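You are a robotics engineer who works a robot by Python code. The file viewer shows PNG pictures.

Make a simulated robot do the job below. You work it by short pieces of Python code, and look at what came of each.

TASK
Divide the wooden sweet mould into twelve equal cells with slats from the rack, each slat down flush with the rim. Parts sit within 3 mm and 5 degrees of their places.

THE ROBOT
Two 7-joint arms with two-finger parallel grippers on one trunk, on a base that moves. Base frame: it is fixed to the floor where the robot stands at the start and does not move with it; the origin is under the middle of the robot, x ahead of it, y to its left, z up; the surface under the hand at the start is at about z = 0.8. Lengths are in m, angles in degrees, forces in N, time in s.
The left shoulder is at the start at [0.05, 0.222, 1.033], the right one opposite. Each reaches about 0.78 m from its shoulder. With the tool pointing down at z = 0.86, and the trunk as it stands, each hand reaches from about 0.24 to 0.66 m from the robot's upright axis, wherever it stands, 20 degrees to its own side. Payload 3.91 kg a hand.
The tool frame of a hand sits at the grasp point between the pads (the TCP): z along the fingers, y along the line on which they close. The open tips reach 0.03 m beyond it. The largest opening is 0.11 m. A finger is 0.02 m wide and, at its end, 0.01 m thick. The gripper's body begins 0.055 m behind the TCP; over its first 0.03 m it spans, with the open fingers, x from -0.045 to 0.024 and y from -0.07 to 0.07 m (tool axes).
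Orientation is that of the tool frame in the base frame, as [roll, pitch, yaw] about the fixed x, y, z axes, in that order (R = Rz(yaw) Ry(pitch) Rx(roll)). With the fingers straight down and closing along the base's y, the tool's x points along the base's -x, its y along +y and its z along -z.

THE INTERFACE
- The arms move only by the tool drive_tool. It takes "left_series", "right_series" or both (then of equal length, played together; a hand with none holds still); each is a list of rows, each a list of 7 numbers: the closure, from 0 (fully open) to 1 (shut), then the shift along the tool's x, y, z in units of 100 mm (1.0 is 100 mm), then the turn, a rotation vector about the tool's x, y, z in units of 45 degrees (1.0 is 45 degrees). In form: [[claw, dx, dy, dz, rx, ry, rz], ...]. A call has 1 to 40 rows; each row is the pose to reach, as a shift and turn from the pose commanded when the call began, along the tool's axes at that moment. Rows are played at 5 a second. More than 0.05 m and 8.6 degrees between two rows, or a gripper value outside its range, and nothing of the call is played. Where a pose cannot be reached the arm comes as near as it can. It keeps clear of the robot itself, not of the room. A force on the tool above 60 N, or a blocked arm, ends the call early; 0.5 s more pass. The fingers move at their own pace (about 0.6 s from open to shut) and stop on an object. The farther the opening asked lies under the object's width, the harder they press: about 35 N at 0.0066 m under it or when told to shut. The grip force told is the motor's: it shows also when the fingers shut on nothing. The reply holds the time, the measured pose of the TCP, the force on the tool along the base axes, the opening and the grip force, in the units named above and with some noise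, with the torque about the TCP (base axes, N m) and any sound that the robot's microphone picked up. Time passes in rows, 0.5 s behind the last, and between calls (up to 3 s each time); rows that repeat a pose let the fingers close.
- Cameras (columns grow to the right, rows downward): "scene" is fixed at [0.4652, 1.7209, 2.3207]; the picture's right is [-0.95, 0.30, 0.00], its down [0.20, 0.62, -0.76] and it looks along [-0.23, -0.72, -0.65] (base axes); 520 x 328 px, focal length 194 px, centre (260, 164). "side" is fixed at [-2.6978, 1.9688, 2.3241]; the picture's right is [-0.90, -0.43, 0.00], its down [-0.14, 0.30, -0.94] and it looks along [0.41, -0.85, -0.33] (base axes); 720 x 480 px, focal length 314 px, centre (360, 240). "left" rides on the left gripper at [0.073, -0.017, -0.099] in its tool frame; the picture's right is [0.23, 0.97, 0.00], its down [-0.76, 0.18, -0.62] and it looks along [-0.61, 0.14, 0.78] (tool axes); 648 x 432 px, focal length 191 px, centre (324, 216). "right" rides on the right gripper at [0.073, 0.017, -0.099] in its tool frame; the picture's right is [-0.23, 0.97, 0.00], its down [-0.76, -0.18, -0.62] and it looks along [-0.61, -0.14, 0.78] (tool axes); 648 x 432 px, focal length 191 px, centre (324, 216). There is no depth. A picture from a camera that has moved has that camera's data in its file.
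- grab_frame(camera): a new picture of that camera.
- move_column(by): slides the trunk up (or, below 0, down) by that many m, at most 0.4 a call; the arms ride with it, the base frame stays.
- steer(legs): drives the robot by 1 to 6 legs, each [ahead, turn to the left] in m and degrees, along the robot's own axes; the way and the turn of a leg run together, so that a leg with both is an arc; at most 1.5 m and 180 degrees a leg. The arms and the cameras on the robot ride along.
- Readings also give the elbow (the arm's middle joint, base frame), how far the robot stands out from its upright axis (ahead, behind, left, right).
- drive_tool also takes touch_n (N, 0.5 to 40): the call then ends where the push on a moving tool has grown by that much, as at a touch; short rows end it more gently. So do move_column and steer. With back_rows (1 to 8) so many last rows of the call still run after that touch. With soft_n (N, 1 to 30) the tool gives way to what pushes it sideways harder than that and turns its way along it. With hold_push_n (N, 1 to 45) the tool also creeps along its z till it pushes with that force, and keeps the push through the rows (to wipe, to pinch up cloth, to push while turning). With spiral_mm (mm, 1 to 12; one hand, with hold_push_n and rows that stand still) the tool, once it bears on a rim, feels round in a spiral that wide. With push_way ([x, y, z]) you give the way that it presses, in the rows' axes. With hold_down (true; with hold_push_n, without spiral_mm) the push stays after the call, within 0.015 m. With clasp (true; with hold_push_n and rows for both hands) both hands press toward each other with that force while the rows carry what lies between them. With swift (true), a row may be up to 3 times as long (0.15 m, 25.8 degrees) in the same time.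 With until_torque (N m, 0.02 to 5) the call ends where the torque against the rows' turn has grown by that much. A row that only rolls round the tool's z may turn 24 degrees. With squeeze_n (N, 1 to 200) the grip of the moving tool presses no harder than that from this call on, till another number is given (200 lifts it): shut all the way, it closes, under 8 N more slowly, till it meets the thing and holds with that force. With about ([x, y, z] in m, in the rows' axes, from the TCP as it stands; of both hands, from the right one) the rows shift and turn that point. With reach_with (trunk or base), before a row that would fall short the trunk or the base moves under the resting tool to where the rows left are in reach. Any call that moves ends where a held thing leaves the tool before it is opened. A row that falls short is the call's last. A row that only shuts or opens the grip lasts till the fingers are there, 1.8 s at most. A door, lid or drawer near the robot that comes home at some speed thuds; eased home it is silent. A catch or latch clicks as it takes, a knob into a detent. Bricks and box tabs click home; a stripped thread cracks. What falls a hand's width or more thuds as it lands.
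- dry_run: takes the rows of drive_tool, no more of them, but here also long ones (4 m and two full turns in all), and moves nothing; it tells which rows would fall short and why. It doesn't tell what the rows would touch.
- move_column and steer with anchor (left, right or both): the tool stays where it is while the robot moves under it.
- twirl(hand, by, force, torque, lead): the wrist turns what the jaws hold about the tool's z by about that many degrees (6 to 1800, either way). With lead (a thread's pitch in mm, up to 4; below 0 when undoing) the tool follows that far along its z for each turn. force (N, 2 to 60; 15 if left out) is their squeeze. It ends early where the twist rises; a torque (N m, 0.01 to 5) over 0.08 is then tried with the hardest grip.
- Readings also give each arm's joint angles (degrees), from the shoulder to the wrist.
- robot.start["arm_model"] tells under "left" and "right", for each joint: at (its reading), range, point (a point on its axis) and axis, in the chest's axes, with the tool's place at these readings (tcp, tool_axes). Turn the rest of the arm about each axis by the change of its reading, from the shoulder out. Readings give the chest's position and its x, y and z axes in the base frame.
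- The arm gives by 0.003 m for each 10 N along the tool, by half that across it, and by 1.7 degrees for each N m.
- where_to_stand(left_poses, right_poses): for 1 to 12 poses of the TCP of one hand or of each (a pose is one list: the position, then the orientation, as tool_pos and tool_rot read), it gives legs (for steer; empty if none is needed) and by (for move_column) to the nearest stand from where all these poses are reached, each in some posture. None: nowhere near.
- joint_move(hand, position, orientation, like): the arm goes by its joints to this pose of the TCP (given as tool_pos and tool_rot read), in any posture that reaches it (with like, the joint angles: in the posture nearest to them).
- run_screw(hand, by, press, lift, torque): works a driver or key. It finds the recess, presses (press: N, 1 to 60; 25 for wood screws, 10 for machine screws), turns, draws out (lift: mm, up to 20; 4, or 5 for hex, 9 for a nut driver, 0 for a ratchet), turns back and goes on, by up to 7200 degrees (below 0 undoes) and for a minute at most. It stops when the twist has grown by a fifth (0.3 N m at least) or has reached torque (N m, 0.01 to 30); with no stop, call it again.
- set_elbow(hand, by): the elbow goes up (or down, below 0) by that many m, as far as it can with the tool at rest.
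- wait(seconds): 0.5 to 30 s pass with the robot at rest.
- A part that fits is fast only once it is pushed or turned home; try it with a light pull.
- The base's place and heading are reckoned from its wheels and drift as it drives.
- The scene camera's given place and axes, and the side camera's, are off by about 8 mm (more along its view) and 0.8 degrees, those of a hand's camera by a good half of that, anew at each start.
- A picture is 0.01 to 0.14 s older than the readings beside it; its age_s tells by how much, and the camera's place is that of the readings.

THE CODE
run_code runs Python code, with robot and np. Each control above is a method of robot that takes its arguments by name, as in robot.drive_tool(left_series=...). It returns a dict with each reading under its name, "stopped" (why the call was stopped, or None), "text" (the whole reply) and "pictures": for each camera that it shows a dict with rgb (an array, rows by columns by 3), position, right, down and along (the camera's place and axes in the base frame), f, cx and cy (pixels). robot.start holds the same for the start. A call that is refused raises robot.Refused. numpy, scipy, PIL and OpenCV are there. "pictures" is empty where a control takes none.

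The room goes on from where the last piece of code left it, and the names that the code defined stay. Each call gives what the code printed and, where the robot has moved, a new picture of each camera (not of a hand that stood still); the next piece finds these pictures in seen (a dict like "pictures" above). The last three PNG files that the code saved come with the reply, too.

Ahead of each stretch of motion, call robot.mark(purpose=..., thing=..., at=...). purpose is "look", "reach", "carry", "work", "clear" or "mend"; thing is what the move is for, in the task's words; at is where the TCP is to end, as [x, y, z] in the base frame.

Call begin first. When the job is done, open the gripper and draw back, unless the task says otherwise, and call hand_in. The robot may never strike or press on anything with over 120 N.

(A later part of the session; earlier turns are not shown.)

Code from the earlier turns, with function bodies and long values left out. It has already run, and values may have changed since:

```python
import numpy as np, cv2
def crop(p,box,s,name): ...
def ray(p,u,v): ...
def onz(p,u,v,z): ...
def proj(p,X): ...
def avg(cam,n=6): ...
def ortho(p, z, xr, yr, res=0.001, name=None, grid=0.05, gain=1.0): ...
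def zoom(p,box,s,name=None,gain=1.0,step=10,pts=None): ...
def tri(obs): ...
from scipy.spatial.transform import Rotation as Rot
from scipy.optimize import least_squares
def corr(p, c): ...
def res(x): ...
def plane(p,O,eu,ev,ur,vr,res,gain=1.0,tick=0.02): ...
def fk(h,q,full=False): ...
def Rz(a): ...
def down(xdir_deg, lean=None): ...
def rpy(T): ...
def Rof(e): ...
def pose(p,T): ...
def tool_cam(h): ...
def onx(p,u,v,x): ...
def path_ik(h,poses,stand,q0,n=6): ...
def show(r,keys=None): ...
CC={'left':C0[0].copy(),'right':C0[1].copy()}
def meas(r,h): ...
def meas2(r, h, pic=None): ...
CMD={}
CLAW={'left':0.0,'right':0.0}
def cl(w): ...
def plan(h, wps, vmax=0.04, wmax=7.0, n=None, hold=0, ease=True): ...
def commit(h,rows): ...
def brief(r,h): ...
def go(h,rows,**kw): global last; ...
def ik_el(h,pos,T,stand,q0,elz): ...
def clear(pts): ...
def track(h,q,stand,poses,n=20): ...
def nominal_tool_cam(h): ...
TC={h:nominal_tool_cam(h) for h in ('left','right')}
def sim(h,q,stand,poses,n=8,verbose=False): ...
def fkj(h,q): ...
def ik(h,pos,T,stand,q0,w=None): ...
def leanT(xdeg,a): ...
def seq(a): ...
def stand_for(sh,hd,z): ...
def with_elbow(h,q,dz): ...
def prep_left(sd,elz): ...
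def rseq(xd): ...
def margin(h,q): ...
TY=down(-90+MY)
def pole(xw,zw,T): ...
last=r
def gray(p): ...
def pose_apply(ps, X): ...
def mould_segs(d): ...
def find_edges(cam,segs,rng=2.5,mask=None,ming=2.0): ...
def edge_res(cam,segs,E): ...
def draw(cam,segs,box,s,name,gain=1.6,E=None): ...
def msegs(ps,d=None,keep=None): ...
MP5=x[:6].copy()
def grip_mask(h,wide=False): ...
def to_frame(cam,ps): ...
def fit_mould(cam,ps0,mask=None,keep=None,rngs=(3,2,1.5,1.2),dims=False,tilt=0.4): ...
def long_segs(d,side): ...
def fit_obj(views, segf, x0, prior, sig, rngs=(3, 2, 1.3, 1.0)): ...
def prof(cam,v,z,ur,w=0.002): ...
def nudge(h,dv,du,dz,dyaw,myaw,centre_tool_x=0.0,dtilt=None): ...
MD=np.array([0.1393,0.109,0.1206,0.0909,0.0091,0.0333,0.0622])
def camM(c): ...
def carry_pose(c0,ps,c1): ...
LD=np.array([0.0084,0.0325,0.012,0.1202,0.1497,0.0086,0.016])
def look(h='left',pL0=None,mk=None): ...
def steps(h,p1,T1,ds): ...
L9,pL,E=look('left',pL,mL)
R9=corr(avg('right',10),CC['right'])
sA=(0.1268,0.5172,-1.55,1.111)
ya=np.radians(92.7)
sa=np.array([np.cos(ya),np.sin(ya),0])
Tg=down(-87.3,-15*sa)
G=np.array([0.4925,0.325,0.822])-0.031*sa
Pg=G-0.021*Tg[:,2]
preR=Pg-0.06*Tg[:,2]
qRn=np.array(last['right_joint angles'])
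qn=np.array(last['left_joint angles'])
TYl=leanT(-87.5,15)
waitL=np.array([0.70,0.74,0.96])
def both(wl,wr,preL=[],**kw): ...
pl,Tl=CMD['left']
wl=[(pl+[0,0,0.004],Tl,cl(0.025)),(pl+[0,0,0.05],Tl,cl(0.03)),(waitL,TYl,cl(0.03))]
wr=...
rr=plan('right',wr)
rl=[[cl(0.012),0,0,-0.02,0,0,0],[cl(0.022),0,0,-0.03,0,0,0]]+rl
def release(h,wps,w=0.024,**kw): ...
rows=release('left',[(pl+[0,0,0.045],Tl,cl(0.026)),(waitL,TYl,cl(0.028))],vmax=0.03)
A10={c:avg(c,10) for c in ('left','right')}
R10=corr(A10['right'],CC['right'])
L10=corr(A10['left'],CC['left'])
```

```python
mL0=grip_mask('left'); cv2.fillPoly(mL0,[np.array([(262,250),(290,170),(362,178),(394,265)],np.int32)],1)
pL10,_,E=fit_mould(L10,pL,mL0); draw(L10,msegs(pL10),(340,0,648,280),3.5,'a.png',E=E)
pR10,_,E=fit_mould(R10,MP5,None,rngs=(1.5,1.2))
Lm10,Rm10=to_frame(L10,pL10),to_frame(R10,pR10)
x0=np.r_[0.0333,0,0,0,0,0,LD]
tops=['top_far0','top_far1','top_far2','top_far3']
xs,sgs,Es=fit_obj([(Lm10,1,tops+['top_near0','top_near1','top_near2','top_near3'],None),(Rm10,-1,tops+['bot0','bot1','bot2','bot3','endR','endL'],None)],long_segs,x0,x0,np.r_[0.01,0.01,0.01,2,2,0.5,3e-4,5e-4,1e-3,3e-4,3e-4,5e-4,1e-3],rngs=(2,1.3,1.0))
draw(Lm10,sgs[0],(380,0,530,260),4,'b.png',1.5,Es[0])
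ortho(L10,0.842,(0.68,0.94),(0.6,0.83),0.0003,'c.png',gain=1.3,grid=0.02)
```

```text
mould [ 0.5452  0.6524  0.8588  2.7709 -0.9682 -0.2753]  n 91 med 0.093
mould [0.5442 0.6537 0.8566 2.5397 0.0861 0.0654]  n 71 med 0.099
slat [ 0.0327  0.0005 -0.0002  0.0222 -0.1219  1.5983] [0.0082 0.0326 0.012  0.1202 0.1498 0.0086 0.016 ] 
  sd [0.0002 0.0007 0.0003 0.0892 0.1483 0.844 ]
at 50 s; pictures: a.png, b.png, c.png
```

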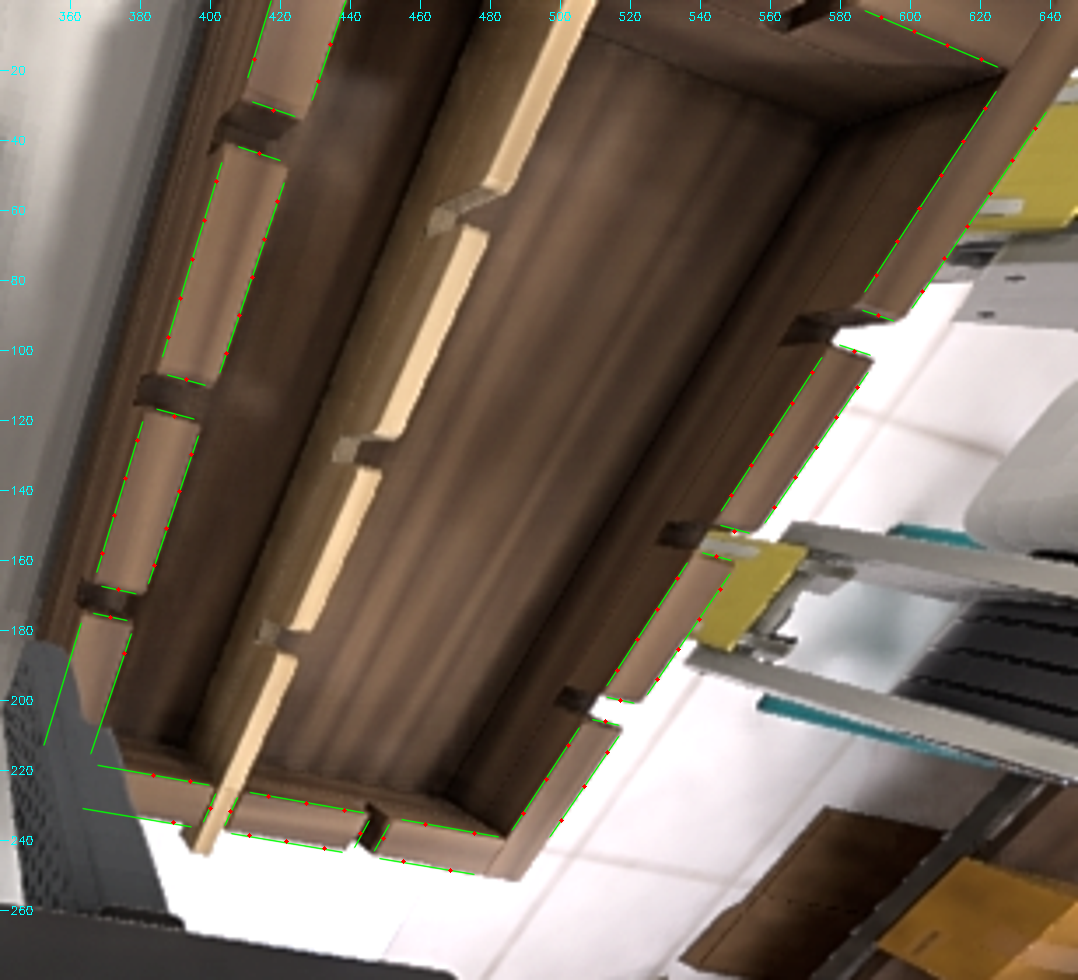

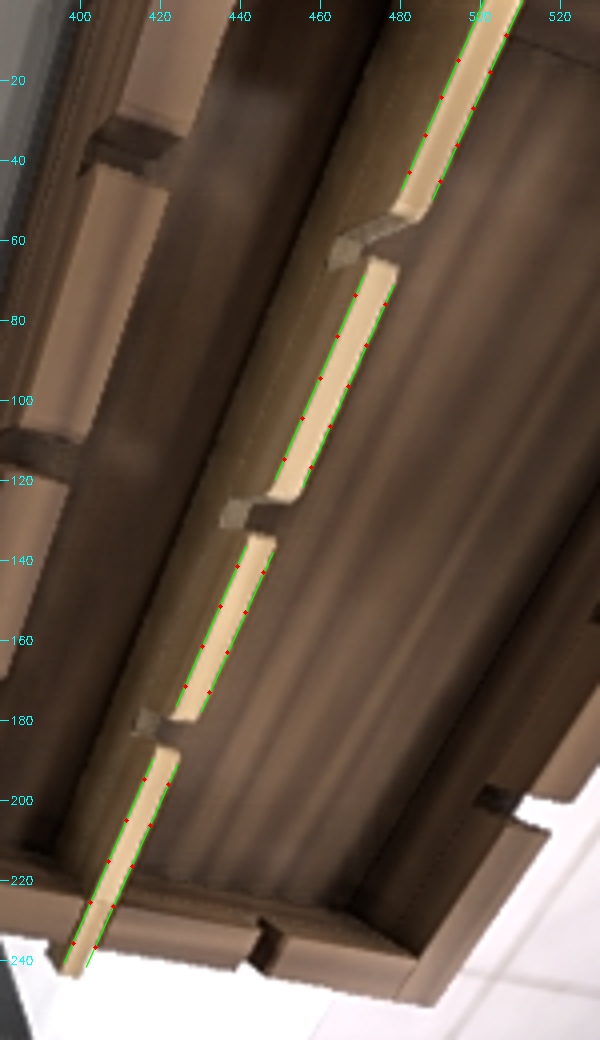

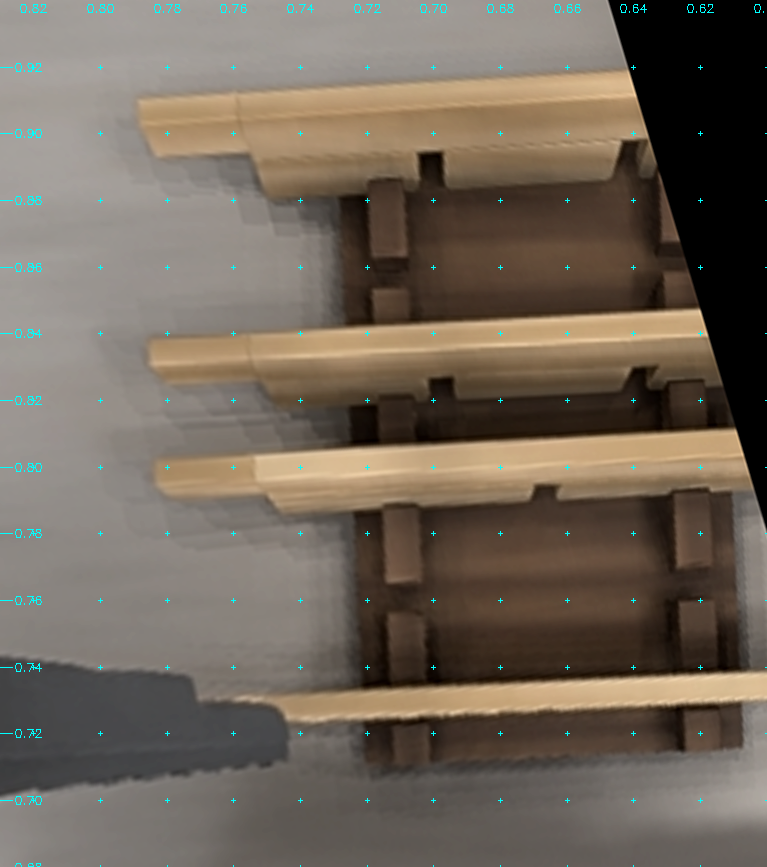

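```python
print(Pg,preR,CMD['right'][0],CLAW,last['time'])
robot.mark(purpose="reach",thing="long slat at the table's front",at=[float(v) for v in Pg])
preR=Pg-0.05*Tg[:,2]
wr=[(Pg-0.16*Tg[:,2]+[0,0.01,0],Rot.from_rotvec(0.15*Rot.from_matrix(CMD['right'][1]@Tg.T).as_rotvec()).as_matrix()@Tg,cl(0.04)),(preR,Tg,cl(0.03))]
rr=plan('right',wr)
d=robot.dry_run(right_series=rr)['text']; print(d)
if 'every row is in reach' in d:
    r=go('right',rr)
    A11=avg('right',10); R11=corr(A11,CC['right']); zoom(R11,(180,0,420,260),4,'a.png',1.2)
```

```text
[0.4885 0.2938 0.8423] [0.473  0.293  0.9002] [0.5295 0.5289 1.2334] {'left': np.float64(0.7454545454545454), 'right': 0.0} 49.7
every row is in reach
right t 53.8 stopped None pos [0.4774, 0.2934, 0.8898] rot [-164.9, -0.3, -87.2] F [-0.8, 0.0, -0.5] M [0.01, -0.01, -0.02] w 0.0298 g 0.0 
  q [98.9, 63.1, -108.7, 135.4, 70.6, -74.5, -19.0] elbow [0.3188, 0.0333, 1.1284] chest [0.127, 0.5171, 1.1114] cmd [0.4756 0.2932 0.8906] [-165.     0.   -87.3]
   right joints allow a turn about the tool's z of [190.0, -150.0]
at 54 s; pictures: scene, right, side, a.png
```

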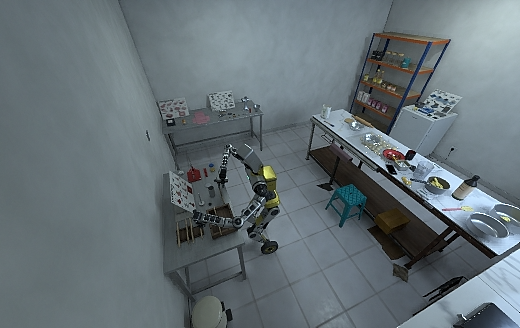

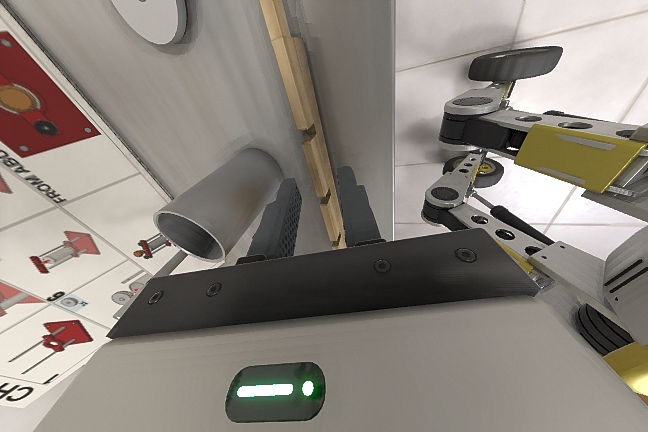

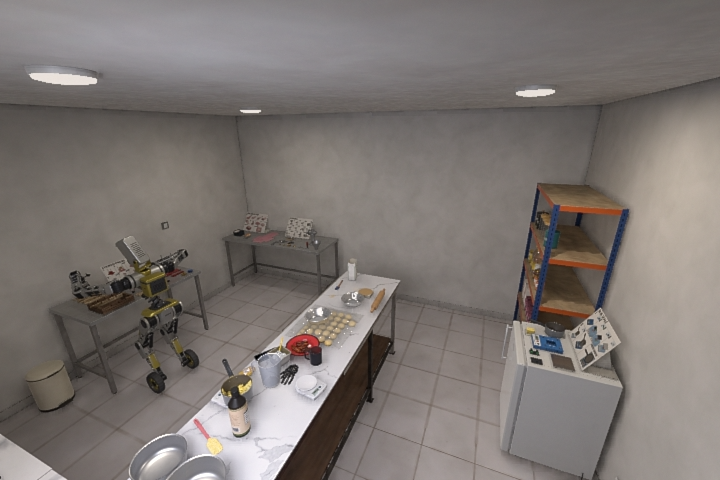

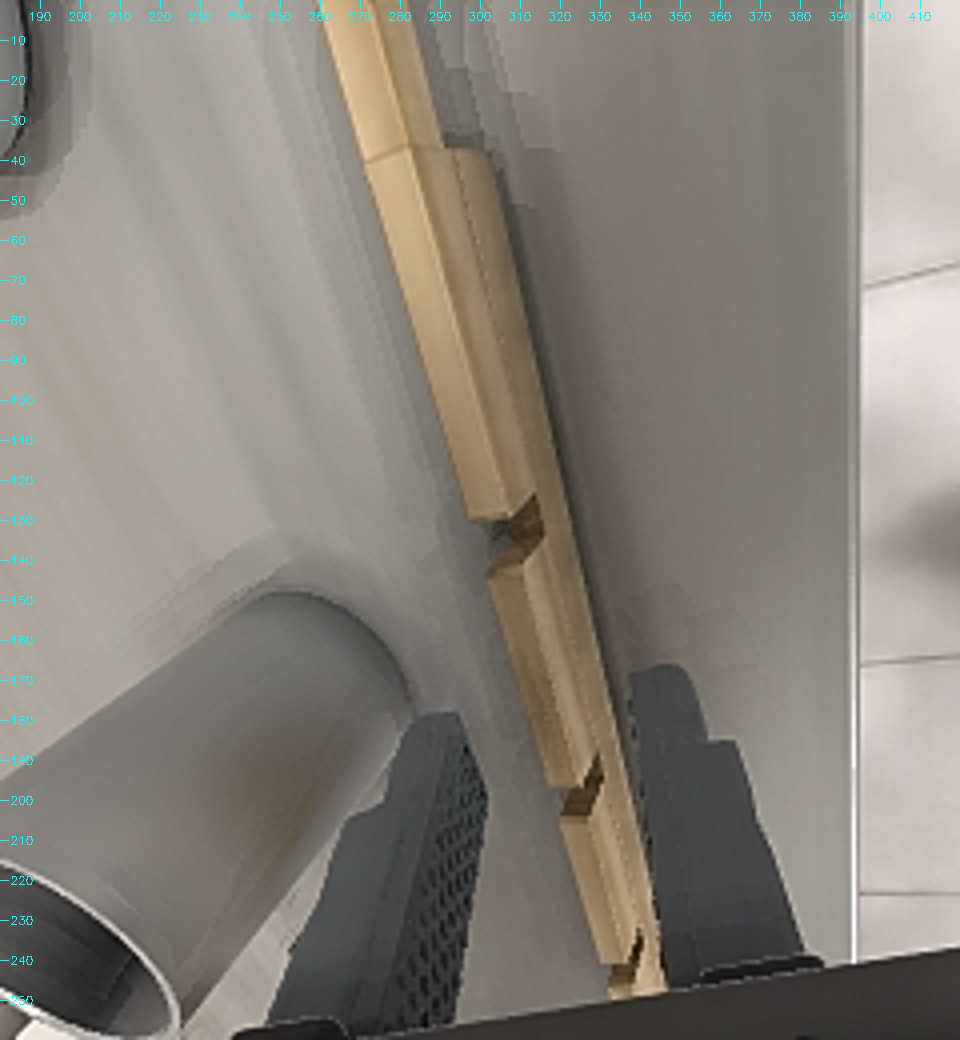

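```python
pts=np.array([onz(R11,*uv,0.832) for uv in [(277,38.5),(301.5,129.5),(306,142.8),(320.5,196.3),(323.7,204)]]); print(pts)
k=np.polyfit(pts[:,1],pts[:,0],1); print('yaw',-np.degrees(k[0]),'x at grip',np.polyval(k,0.294))
print('foot',[onz(R11,*uv,0.8) for uv in [(302.5,39),(330,160)]])
tr=corr(TC['right'],CC['right']); print('tips',onz(tr,294.5,178,0.03),onz(tr,337.5,168.5,0.03))
p_,T_=meas2(last,'right',A11); print('meas-cmd',p_-CMD['right'][0])
print('cyl rim',[onz(R11,*uv,0.908) for uv in [(153.5,216),(190,221),(215,238),(225,255),(200,260)]])
for zt in (0.908,):
    c=np.array([0.548,0.309,zt]); print('cyl edge in grasp tool frame',Tg.T@(c-Pg))
```

```text
[[0.5048 0.2074 0.832 ]
 [0.5033 0.2611 0.832 ]
 [0.5022 0.2716 0.832 ]
 [0.5003 0.3245 0.832 ]
 [0.4988 0.334  0.832 ]]
yaw 2.5812292288464533 x at grip 0.5012478265215596
foot [array([0.4997, 0.2081, 0.8   ]), array([0.4945, 0.3017, 0.8   ])]
tips [ 0.0111 -0.0183  0.03  ] [0.0114 0.0139 0.03  ]
meas-cmd [ 0.0015  0.0011 -0.0007]
cyl rim [array([0.606 , 0.2897, 0.908 ]), array([0.571 , 0.2931, 0.908 ]), array([0.5593, 0.3095, 0.908 ]), array([0.5628, 0.33  , 0.908 ]), array([0.6001, 0.3426, 0.908 ])]
cyl edge in grasp tool frame [-0.0124 -0.0751 -0.0479]
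at 54 s; pictures: none, as the robot has not moved
```

```python
G=np.array([0.496,0.296,0.823]); Pg=G-0.021*Tg[:,2]
robot.mark(purpose="reach",thing="long slat at the table's front",at=[float(v) for v in Pg])
rows=plan('right',[(Pg-0.03*Tg[:,2],Tg,cl(0.028)),(Pg,Tg,cl(0.026))],vmax=0.015)
e=rows[-1][1:]
rows+=[[cl(0.018)]+e,[cl(0.011)]+e,[1.0]+e]
r=go('right',rows)
```

```text
right t 55.9 stopped None pos [0.4918, 0.2955, 0.8427] rot [-164.9, -0.1, -87.3] F [0.0, -0.1, 0.0] M [0.01, 0.0, -0.01] w 0.0073 g 21.7 
  q [91.8, 60.0, -111.4, 129.9, 62.8, -69.2, -18.2] elbow [0.331, 0.0417, 1.1076] chest [0.1271, 0.5172, 1.1113] cmd [0.4906 0.2957 0.8433] [-165.     0.   -87.3]
   left_mean force [0.12, -0.07, 0.03]
   right_mean force [-0.37, 0.09, 0.35]
   right joints allow a turn about the tool's z of [200.0, -160.0]
at 56 s; pictures: scene, right, side
```

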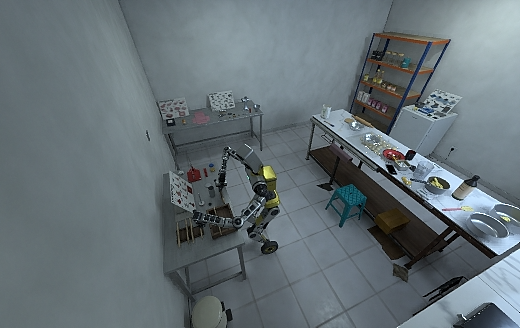

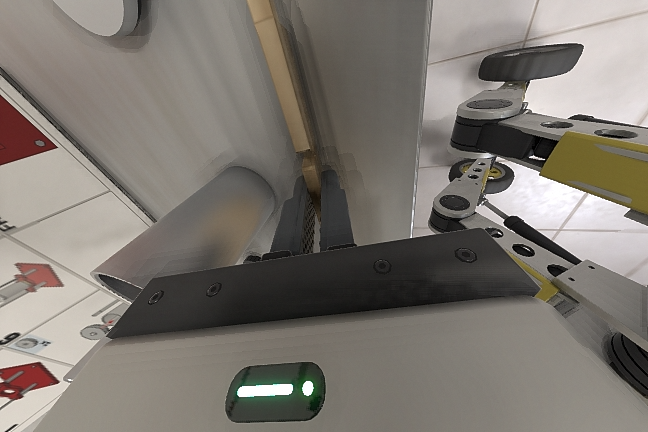

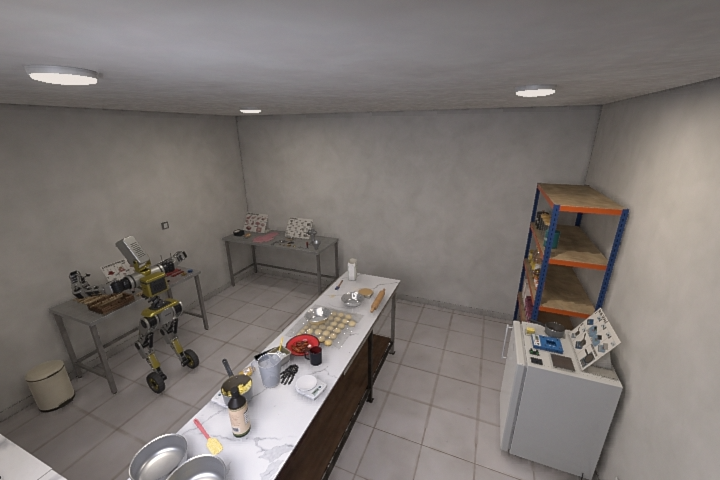

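```python
TY=down(-90+2.55); hov=np.array([0.510,0.620,0.910])
robot.mark(purpose="carry",thing="long slat to the mould's near slots",at=[0.511,0.62,0.866])
Tm=Rot.from_rotvec(0.7*Rot.from_matrix(Tg@TY.T).as_rotvec()).as_matrix()@TY
rows=plan('right',[(Pg+[-0.014,0,0.06],Tg,None),(Pg+[-0.012,0.04,0.09],Tm,None),([0.506,0.57,0.928],TY,None),(hov,TY,None)],vmax=0.032)
d=robot.dry_run(right_series=rows)['text']; print(d)
if 'every row is in reach' in d:
    r=go('right',rows)
    A12={c:avg(c,10) for c in ('left','right')}; R12=corr(A12['right'],CC['right']); L12=corr(A12['left'],CC['left'])
    draw(R12,msegs(MP5),(0,0,520,280),2.5,'a.png',1.4); zoom(L12,(380,0,648,270),4,'b.png',1.5,step=20)
```

```text
every row is in reach
right t 59.6 stopped None pos [0.5113, 0.6207, 0.9085] rot [-179.7, -0.1, -87.4] F [0.8, 0.6, 0.0] M [-0.02, 0.0, 0.01] w 0.0073 g 21.9 
  q [95.0, -6.1, -98.1, 81.1, 96.1, -82.4, -7.7] elbow [0.4656, 0.3372, 1.136] chest [0.1271, 0.5173, 1.1129] cmd [0.51 0.62 0.91] [180.     0.   -87.45]
   right joints allow a turn about the tool's z of [180.0, -160.0]
at 60 s; pictures: scene, right, side, a.png, b.png
```

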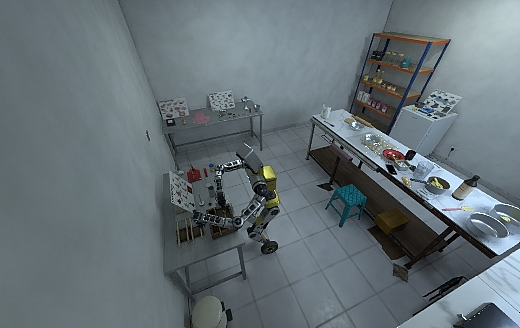

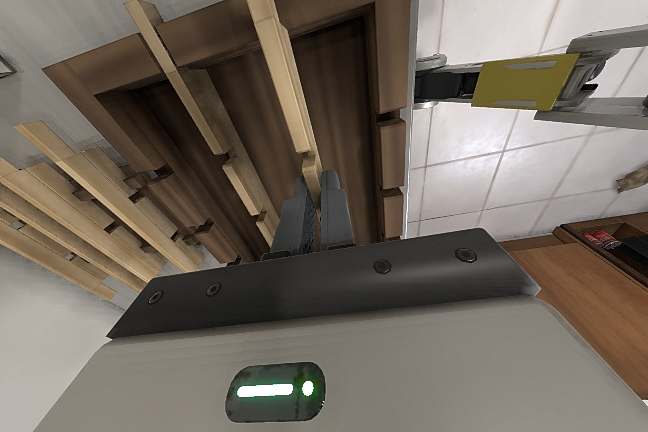

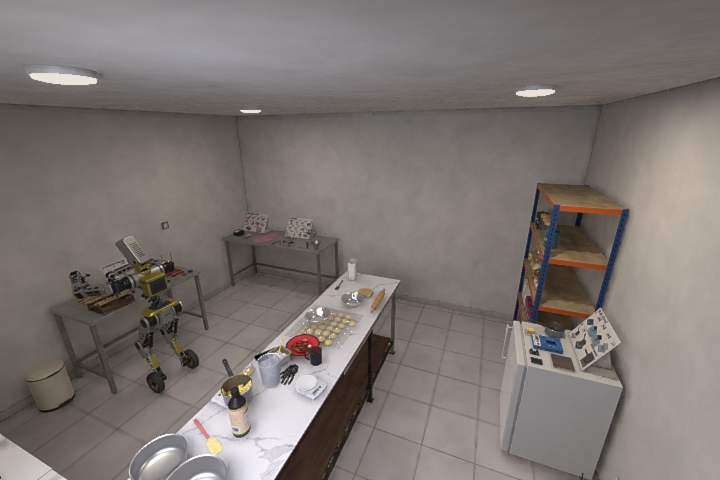

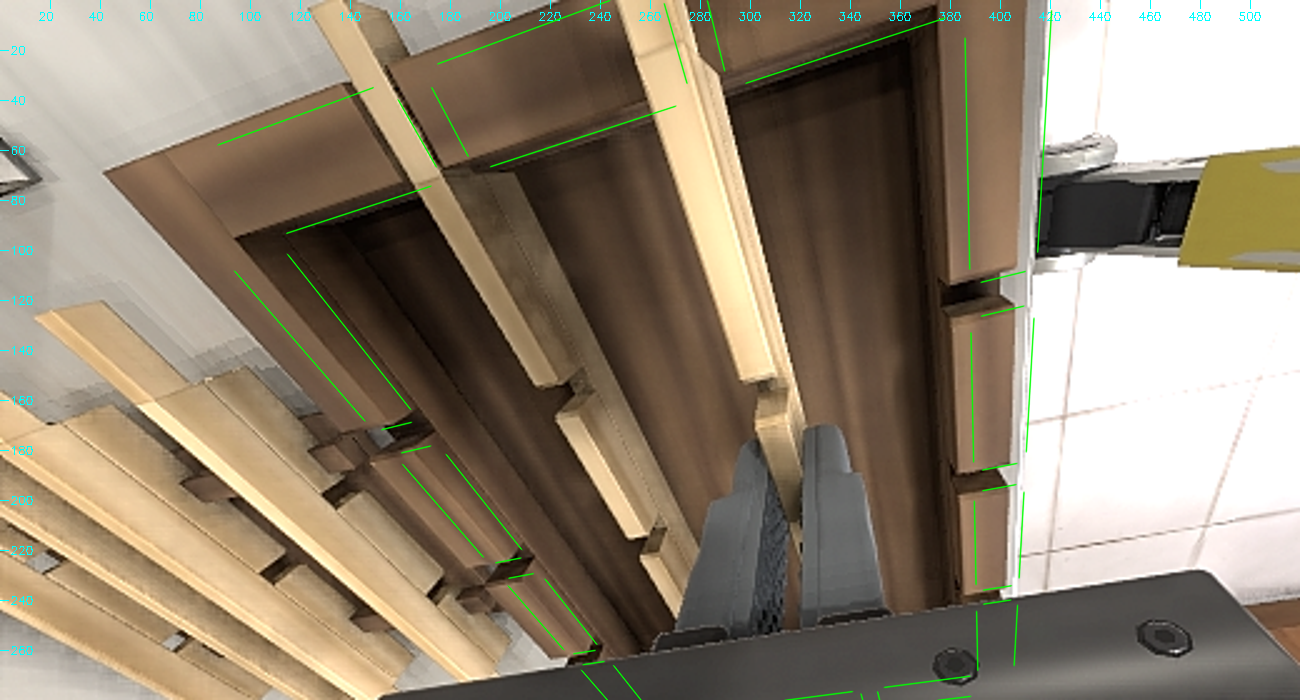

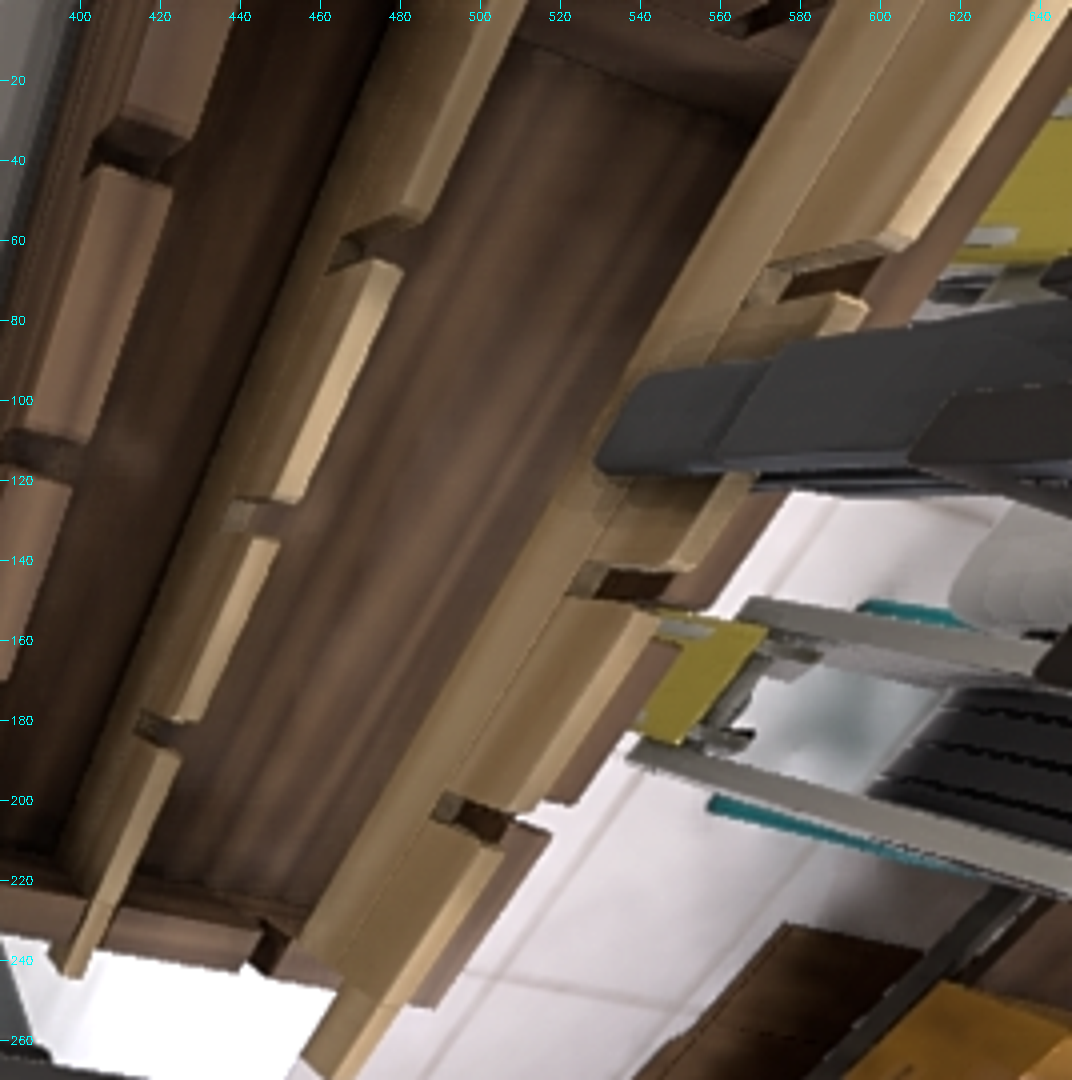

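```python
a_,b_,ai_,bi_,w_,sv_,su_=MD
def init_mould(cam,cor,ps0):
    f=lambda v: np.r_[np.concatenate([proj(cam,pose_apply(v,np.array([X]))[0])-uv for X,uv in cor]),v[4:6]/0.5]
    s=least_squares(f,ps0,x_scale=[1e-3]*3+[1]*3); print('init',s.x.round(4),np.abs(s.fun).max().round(1)); return s.x
cor=[((b_,-a_,0),(42,68.5)),((bi_,-ai_,0),(94.5,94.5)),((-bi_,-ai_,0),(374.5,1.5)),((-bi_,-su_-w_/2,0),(378.5,113.5)),((-b_,-su_-w_/2,0),(406,107)),((-bi_,-w_/2,0),(382,189)),((bi_,-su_-w_/2,0),(156,165))]
p0=init_mould(R12,cor,MP5)
mR=grip_mask('right'); cv2.fillPoly(mR,[np.array([(243,0),(280,0),(326,175),(296,175)],np.int32)],1); cv2.fillPoly(mR,[np.array([(255,260),(285,180),(335,165),(360,250)],np.int32)],1)
keepR=lambda k: not k.startswith('Rs') and not k.startswith('L')
pR12,_,E=fit_mould(R12,p0,mR,keepR,rngs=(2.5,1.8,1.3))
draw(R12,msegs(pR12,None,keepR),(20,0,440,270),3,'a.png',1.4,E)
mL1=mL0.copy(); cv2.fillPoly(mL1,[np.array([(580,0),(648,0),(648,150),(560,135),(520,195),(465,275),(445,270),(450,230)],np.int32)],1)
pL12,_,E=fit_mould(L12,pL10,mL1,rngs=(1.5,1.2))
Rm12,Lm12=to_frame(R12,pR12),to_frame(L12,pL12); print(Rm12['position'],Lm12['position'])
print('n1',tri([(Rm12,302,151.5),(Lm12,605,61)]),tri([(Rm12,307,168.5),(Lm12,593,75.5)]))
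zoom(R12,(235,0,335,190),6,'b.png',1.1)
```

```text
init [ 0.552   0.6518  0.858   2.4991 -0.3275  0.1101] 3.3
mould [ 0.5512  0.6523  0.8594  2.5884 -0.3501 -0.3177]  n 93 med 0.075
mould [ 0.5437  0.653   0.8594  2.9982 -0.9463  0.0266]  n 31 med 0.111
[-0.0592 -0.1026  0.1469] [0.1775 0.0294 0.2199]
n1 (array([-0.0395, -0.0671,  0.0427]), [array([1.5, 1.6]), array([ 0. , -1.6])]) (array([-0.0389, -0.0569,  0.0418]), [array([0.7, 0.8]), array([-0.1, -0.8])])
at 60 s; pictures: a.png, b.png
```

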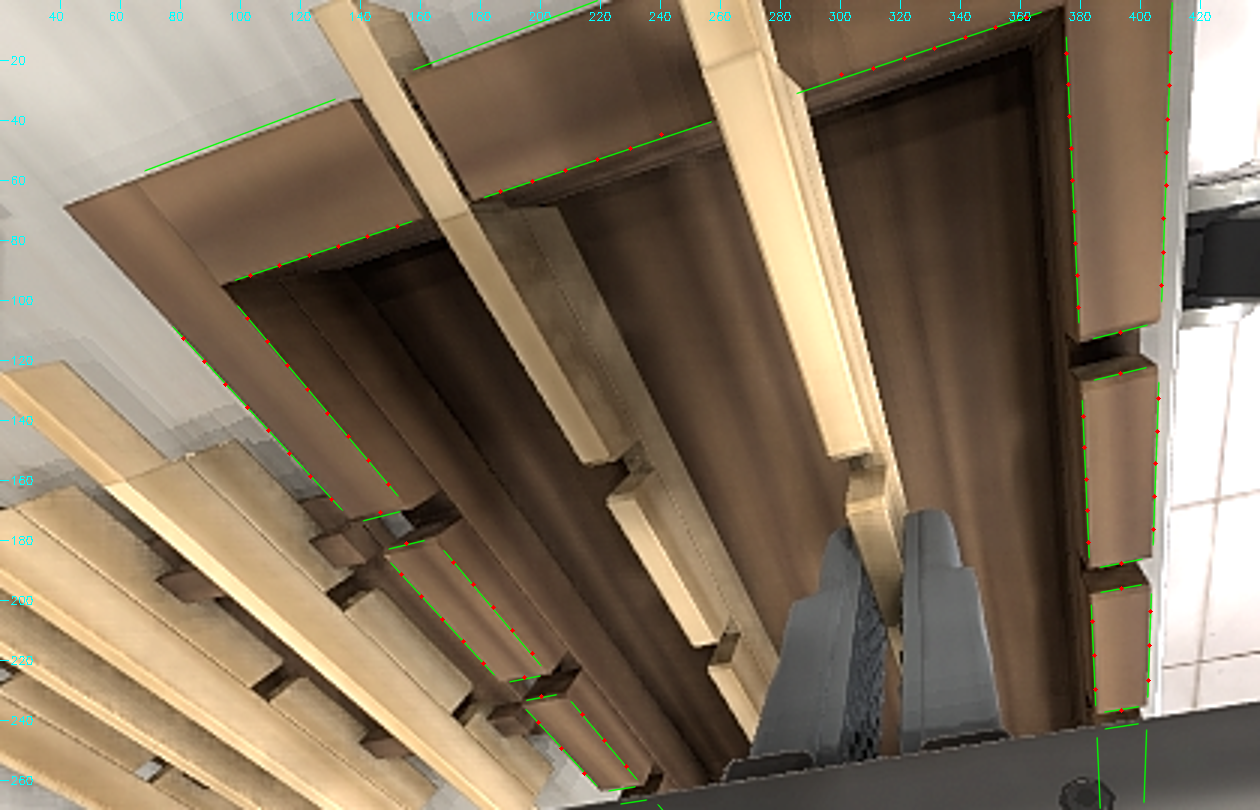

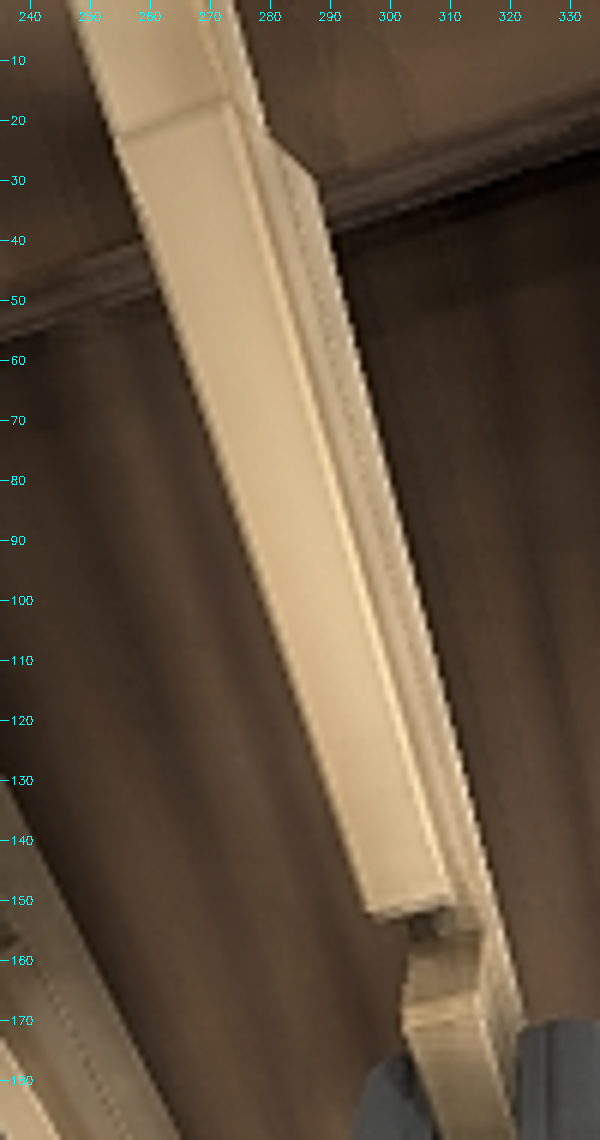

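```python
def long_segs2(d,side):
    S_=long_segs(d,side); t,H,er,hb,hl,w,nd=d
    S_['seamR']=np.array([[-t/2+0.001,-hb,0],[t/2-0.001,-hb,0]])
    S_['nm0-']=np.array([[-t/2+0.001,-MD[6]-0.0055,0],[t/2-0.001,-MD[6]-0.0055,0]])
    return S_
for zt in (0.041,0.043,0.045): print(zt,'seam',onz(Rm12,263.7,19.3,zt),'n1',onz(Rm12,303,151.3,zt),onz(Rm12,308.5,169,zt),'body corner',onz(Rm12,287.7,30,zt-0.0325))
x0=np.r_[-0.0395,0.0,0.0425,0,0,0,0.0082,0.0326,0.012,0.1202,0.1498,0.0086,0.016]
mL2=mL0.copy(); cv2.fillPoly(mL2,[np.array([(520,85),(648,70),(648,128),(520,125)],np.int32)],1)
kR12=['top_far0','bot0','nm0-']; kL12=['top_far0','top_far2','top_far3','bot0','bot1','bot2','bot3']
xs,sgs,Es=fit_obj([(Rm12,-1,kR12,None),(Lm12,1,kL12,mL2)],long_segs2,x0,x0,np.r_[0.01,0.01,0.01,2,2,0.7,3e-4,4e-4,1e-3,3e-4,3e-4,5e-4,1e-3],rngs=(3,2,1.3,1.0))
draw(Rm12,sgs[0],(235,0,335,190),5,'a.png',1.1,Es[0]); draw(Lm12,sgs[1],(430,0,648,280),3.5,'b.png',1.5,Es[1])
zt=xs[2]; print('u from seam',onz(Rm12,263.7,19.3,zt)[1]+0.1202,'u from n1',(onz(Rm12,303,151.3,zt)[1]+onz(Rm12,308.5,169,zt)[1])/2+MD[6],'seated seam',onz(Rm12,171.5,72,0))
```

```text
0.041 seam [-0.0396 -0.1207  0.041 ] n1 [-0.0392 -0.0676  0.041 ] [-0.0393 -0.0566  0.041 ] body corner [-0.0441 -0.1197  0.0085]
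0.043 seam [-0.0399 -0.1203  0.043 ] n1 [-0.0396 -0.0682  0.043 ] [-0.0397 -0.0575  0.043 ] body corner [-0.0443 -0.1195  0.0105]
0.045 seam [-0.0403 -0.12    0.045 ] n1 [-0.04   -0.0689  0.045 ] [-0.04   -0.0584  0.045 ] body corner [-0.0445 -0.1192  0.0125]
slat [-0.0398  0.0003  0.0423  0.0447 -0.0266 -0.3627] [0.0082 0.0363 0.012  0.1202 0.1498 0.0086 0.016 ] 
  sd [0.0002 0.0002 0.0002 0.103  0.0984 0.38  ]
u from seam -0.0002538932192098359 u from n1 -0.00038532764692652405 seated seam [ 0.0327 -0.1194  0.    ]
at 60 s; pictures: a.png, b.png
```

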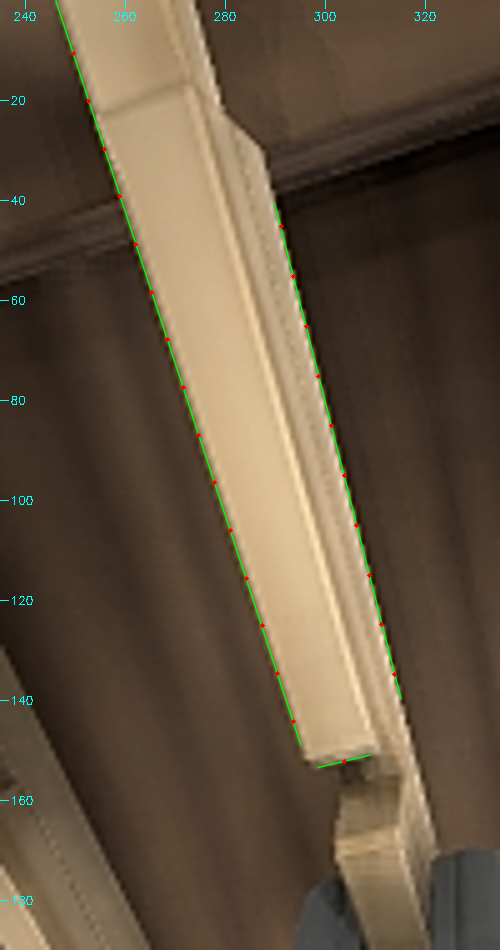

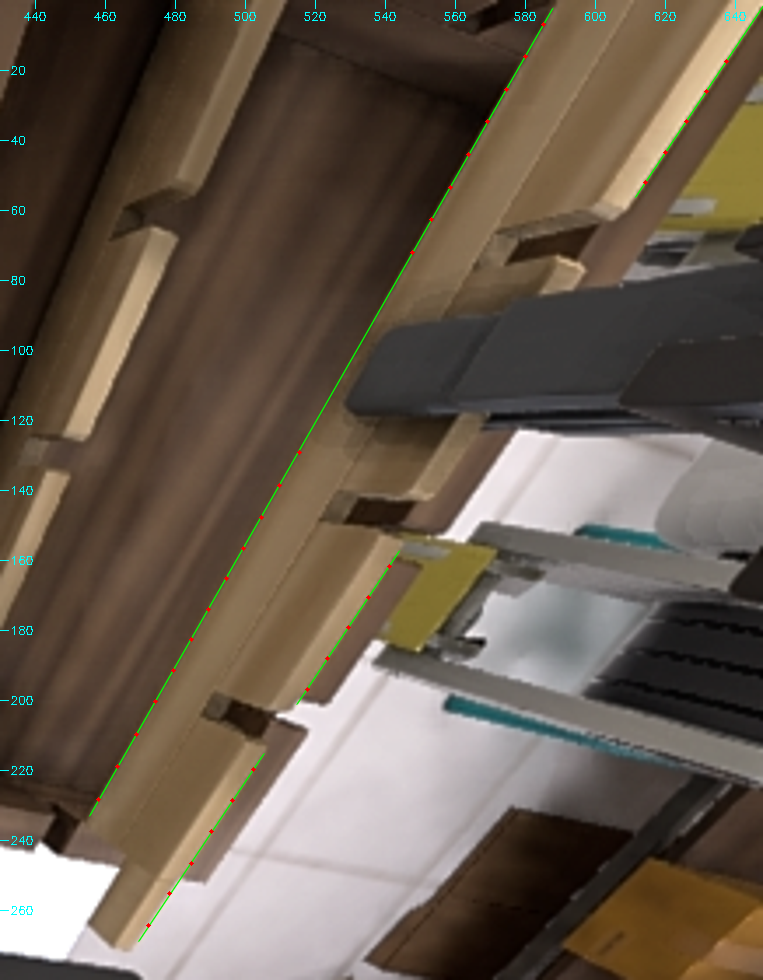

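```python
ps12=np.r_[xs[0],0.0,xs[2],xs[3],0,0]
p1,T1=nudge('right',0.0064,0.0001,0.0,0.0,2.55,-0.032)
rows=steps('right',(p1+CMD['right'][0])/2,T1,[0.0005])+steps('right',p1,T1,[0.002,0.005,0.009,0.013,0.017,0.021,0.025])
r=go('right',rows,touch_n=3)
R13=corr(avg('right',10),CC['right']); pR13,_,E=fit_mould(R13,pR12,mR,keepR,rngs=(4,2.5,1.8,1.3)); Rm13=to_frame(R13,pR13); print('slat',carry_pose(Rm12,ps12,Rm13))
draw(R13,msegs(pR13,None,keepR),(0,0,440,270),3,'a.png',1.4,E)
```

```text
right t 61.5 stopped None pos [0.5171, 0.62, 0.8848] rot [-179.6, 0.0, -87.4] F [-0.3, 0.1, -0.5] M [-0.02, -0.01, 0.0] w 0.0073 g 21.5 
  q [92.3, -6.6, -99.8, 79.1, 93.9, -80.6, -8.9] elbow [0.4635, 0.3381, 1.1191] chest [0.1271, 0.5174, 1.1129] cmd [0.5164 0.6204 0.885 ] [180.     0.   -87.45]
   right joints allow a turn about the tool's z of [180.0, -160.0]
mould [ 0.5492  0.6525  0.8582  2.6235 -0.4046 -0.3999]  n 95 med 0.099
slat [-0.0328 -0.0001  0.0184  0.0518  0.1265 -0.0317]
at 62 s; pictures: scene, right, side, a.png
```

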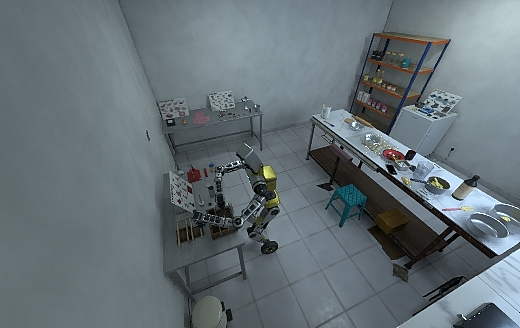

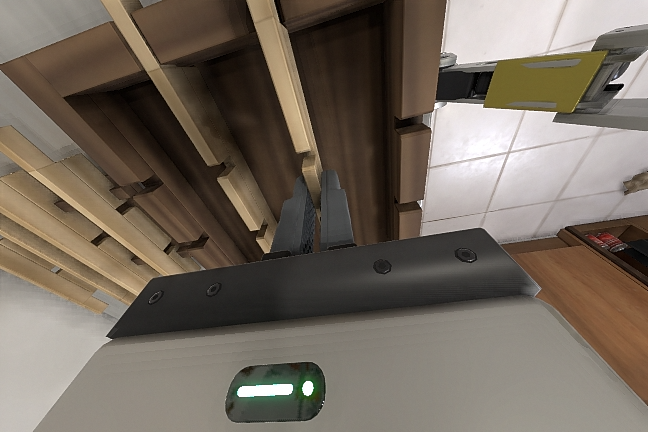

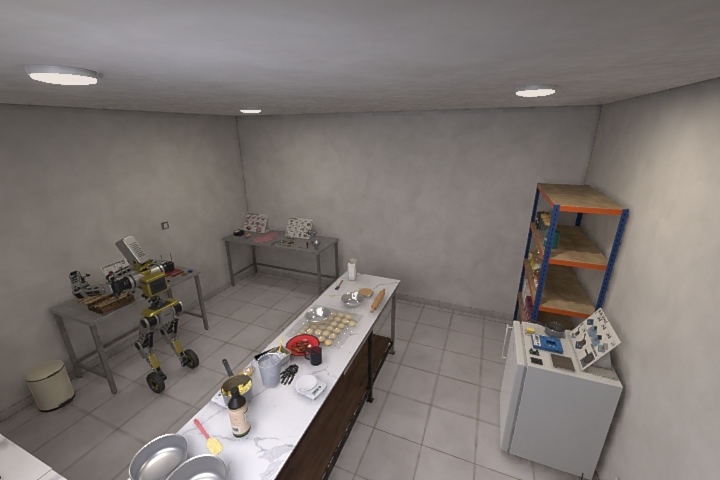

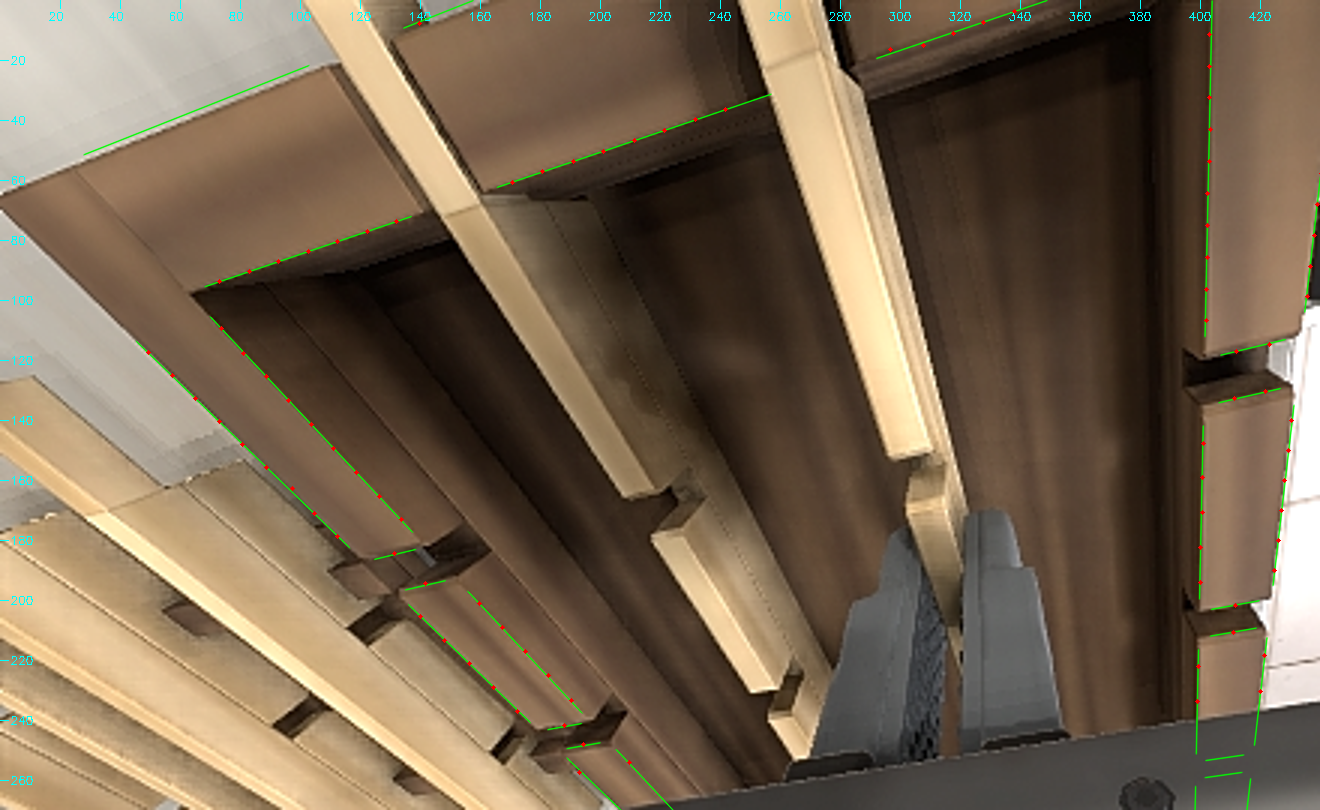

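```python
p1,T1=nudge('right',-0.0003,0.0,0.0,0.0,2.55,-0.032)
r=go('right',steps('right',p1,T1,np.arange(0.002,0.0221,0.002)),touch_n=8)
R14=corr(avg('right',10),CC['right']); pR14,_,E=fit_mould(R14,pR13,mR,keepR,rngs=(4,2.5,1.8,1.3)); Rm14=to_frame(R14,pR14); print('slat',carry_pose(Rm12,ps12,Rm14))
L14=corr(avg('left',10),CC['left']); zoom(L14,(380,0,648,270),4,'b.png',1.5,step=20)
```

```text
right t 64.4 stopped stopped in row 11 (right hand): the force on the tool changed by as much as was asked; the commanded pose now lies on the row's line, as far along as the tool got pos [0.5174, 0.6206, 0.8674] rot [-179.6, 0.0, -87.4] F [0.6, 0.2, 0.8] M [-0.03, -0.01, 0.0] w 0.0073 g 21.6 
  q [90.2, -7.1, -101.6, 78.4, 92.3, -78.7, -8.9] elbow [0.4624, 0.3422, 1.1112] chest [0.1261, 0.5168, 1.1171] cmd [0.5174 0.6206 0.8674] [-179.6    0.   -87.4]
   right joints allow a turn about the tool's z of [180.0, -160.0]
   stopped in row 11 (right hand) the force on the tool changed by as much as was asked; the commanded pose now lies on the row's line, as far along as the tool got
mould [ 0.5503  0.6525  0.8595  2.5871 -0.2699 -0.3847]  n 101 med 0.11399999999999999
slat [-0.0333  0.0008  0.0005  0.067   0.0173  0.062 ]
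at 64 s; pictures: scene, right, side, b.png
```

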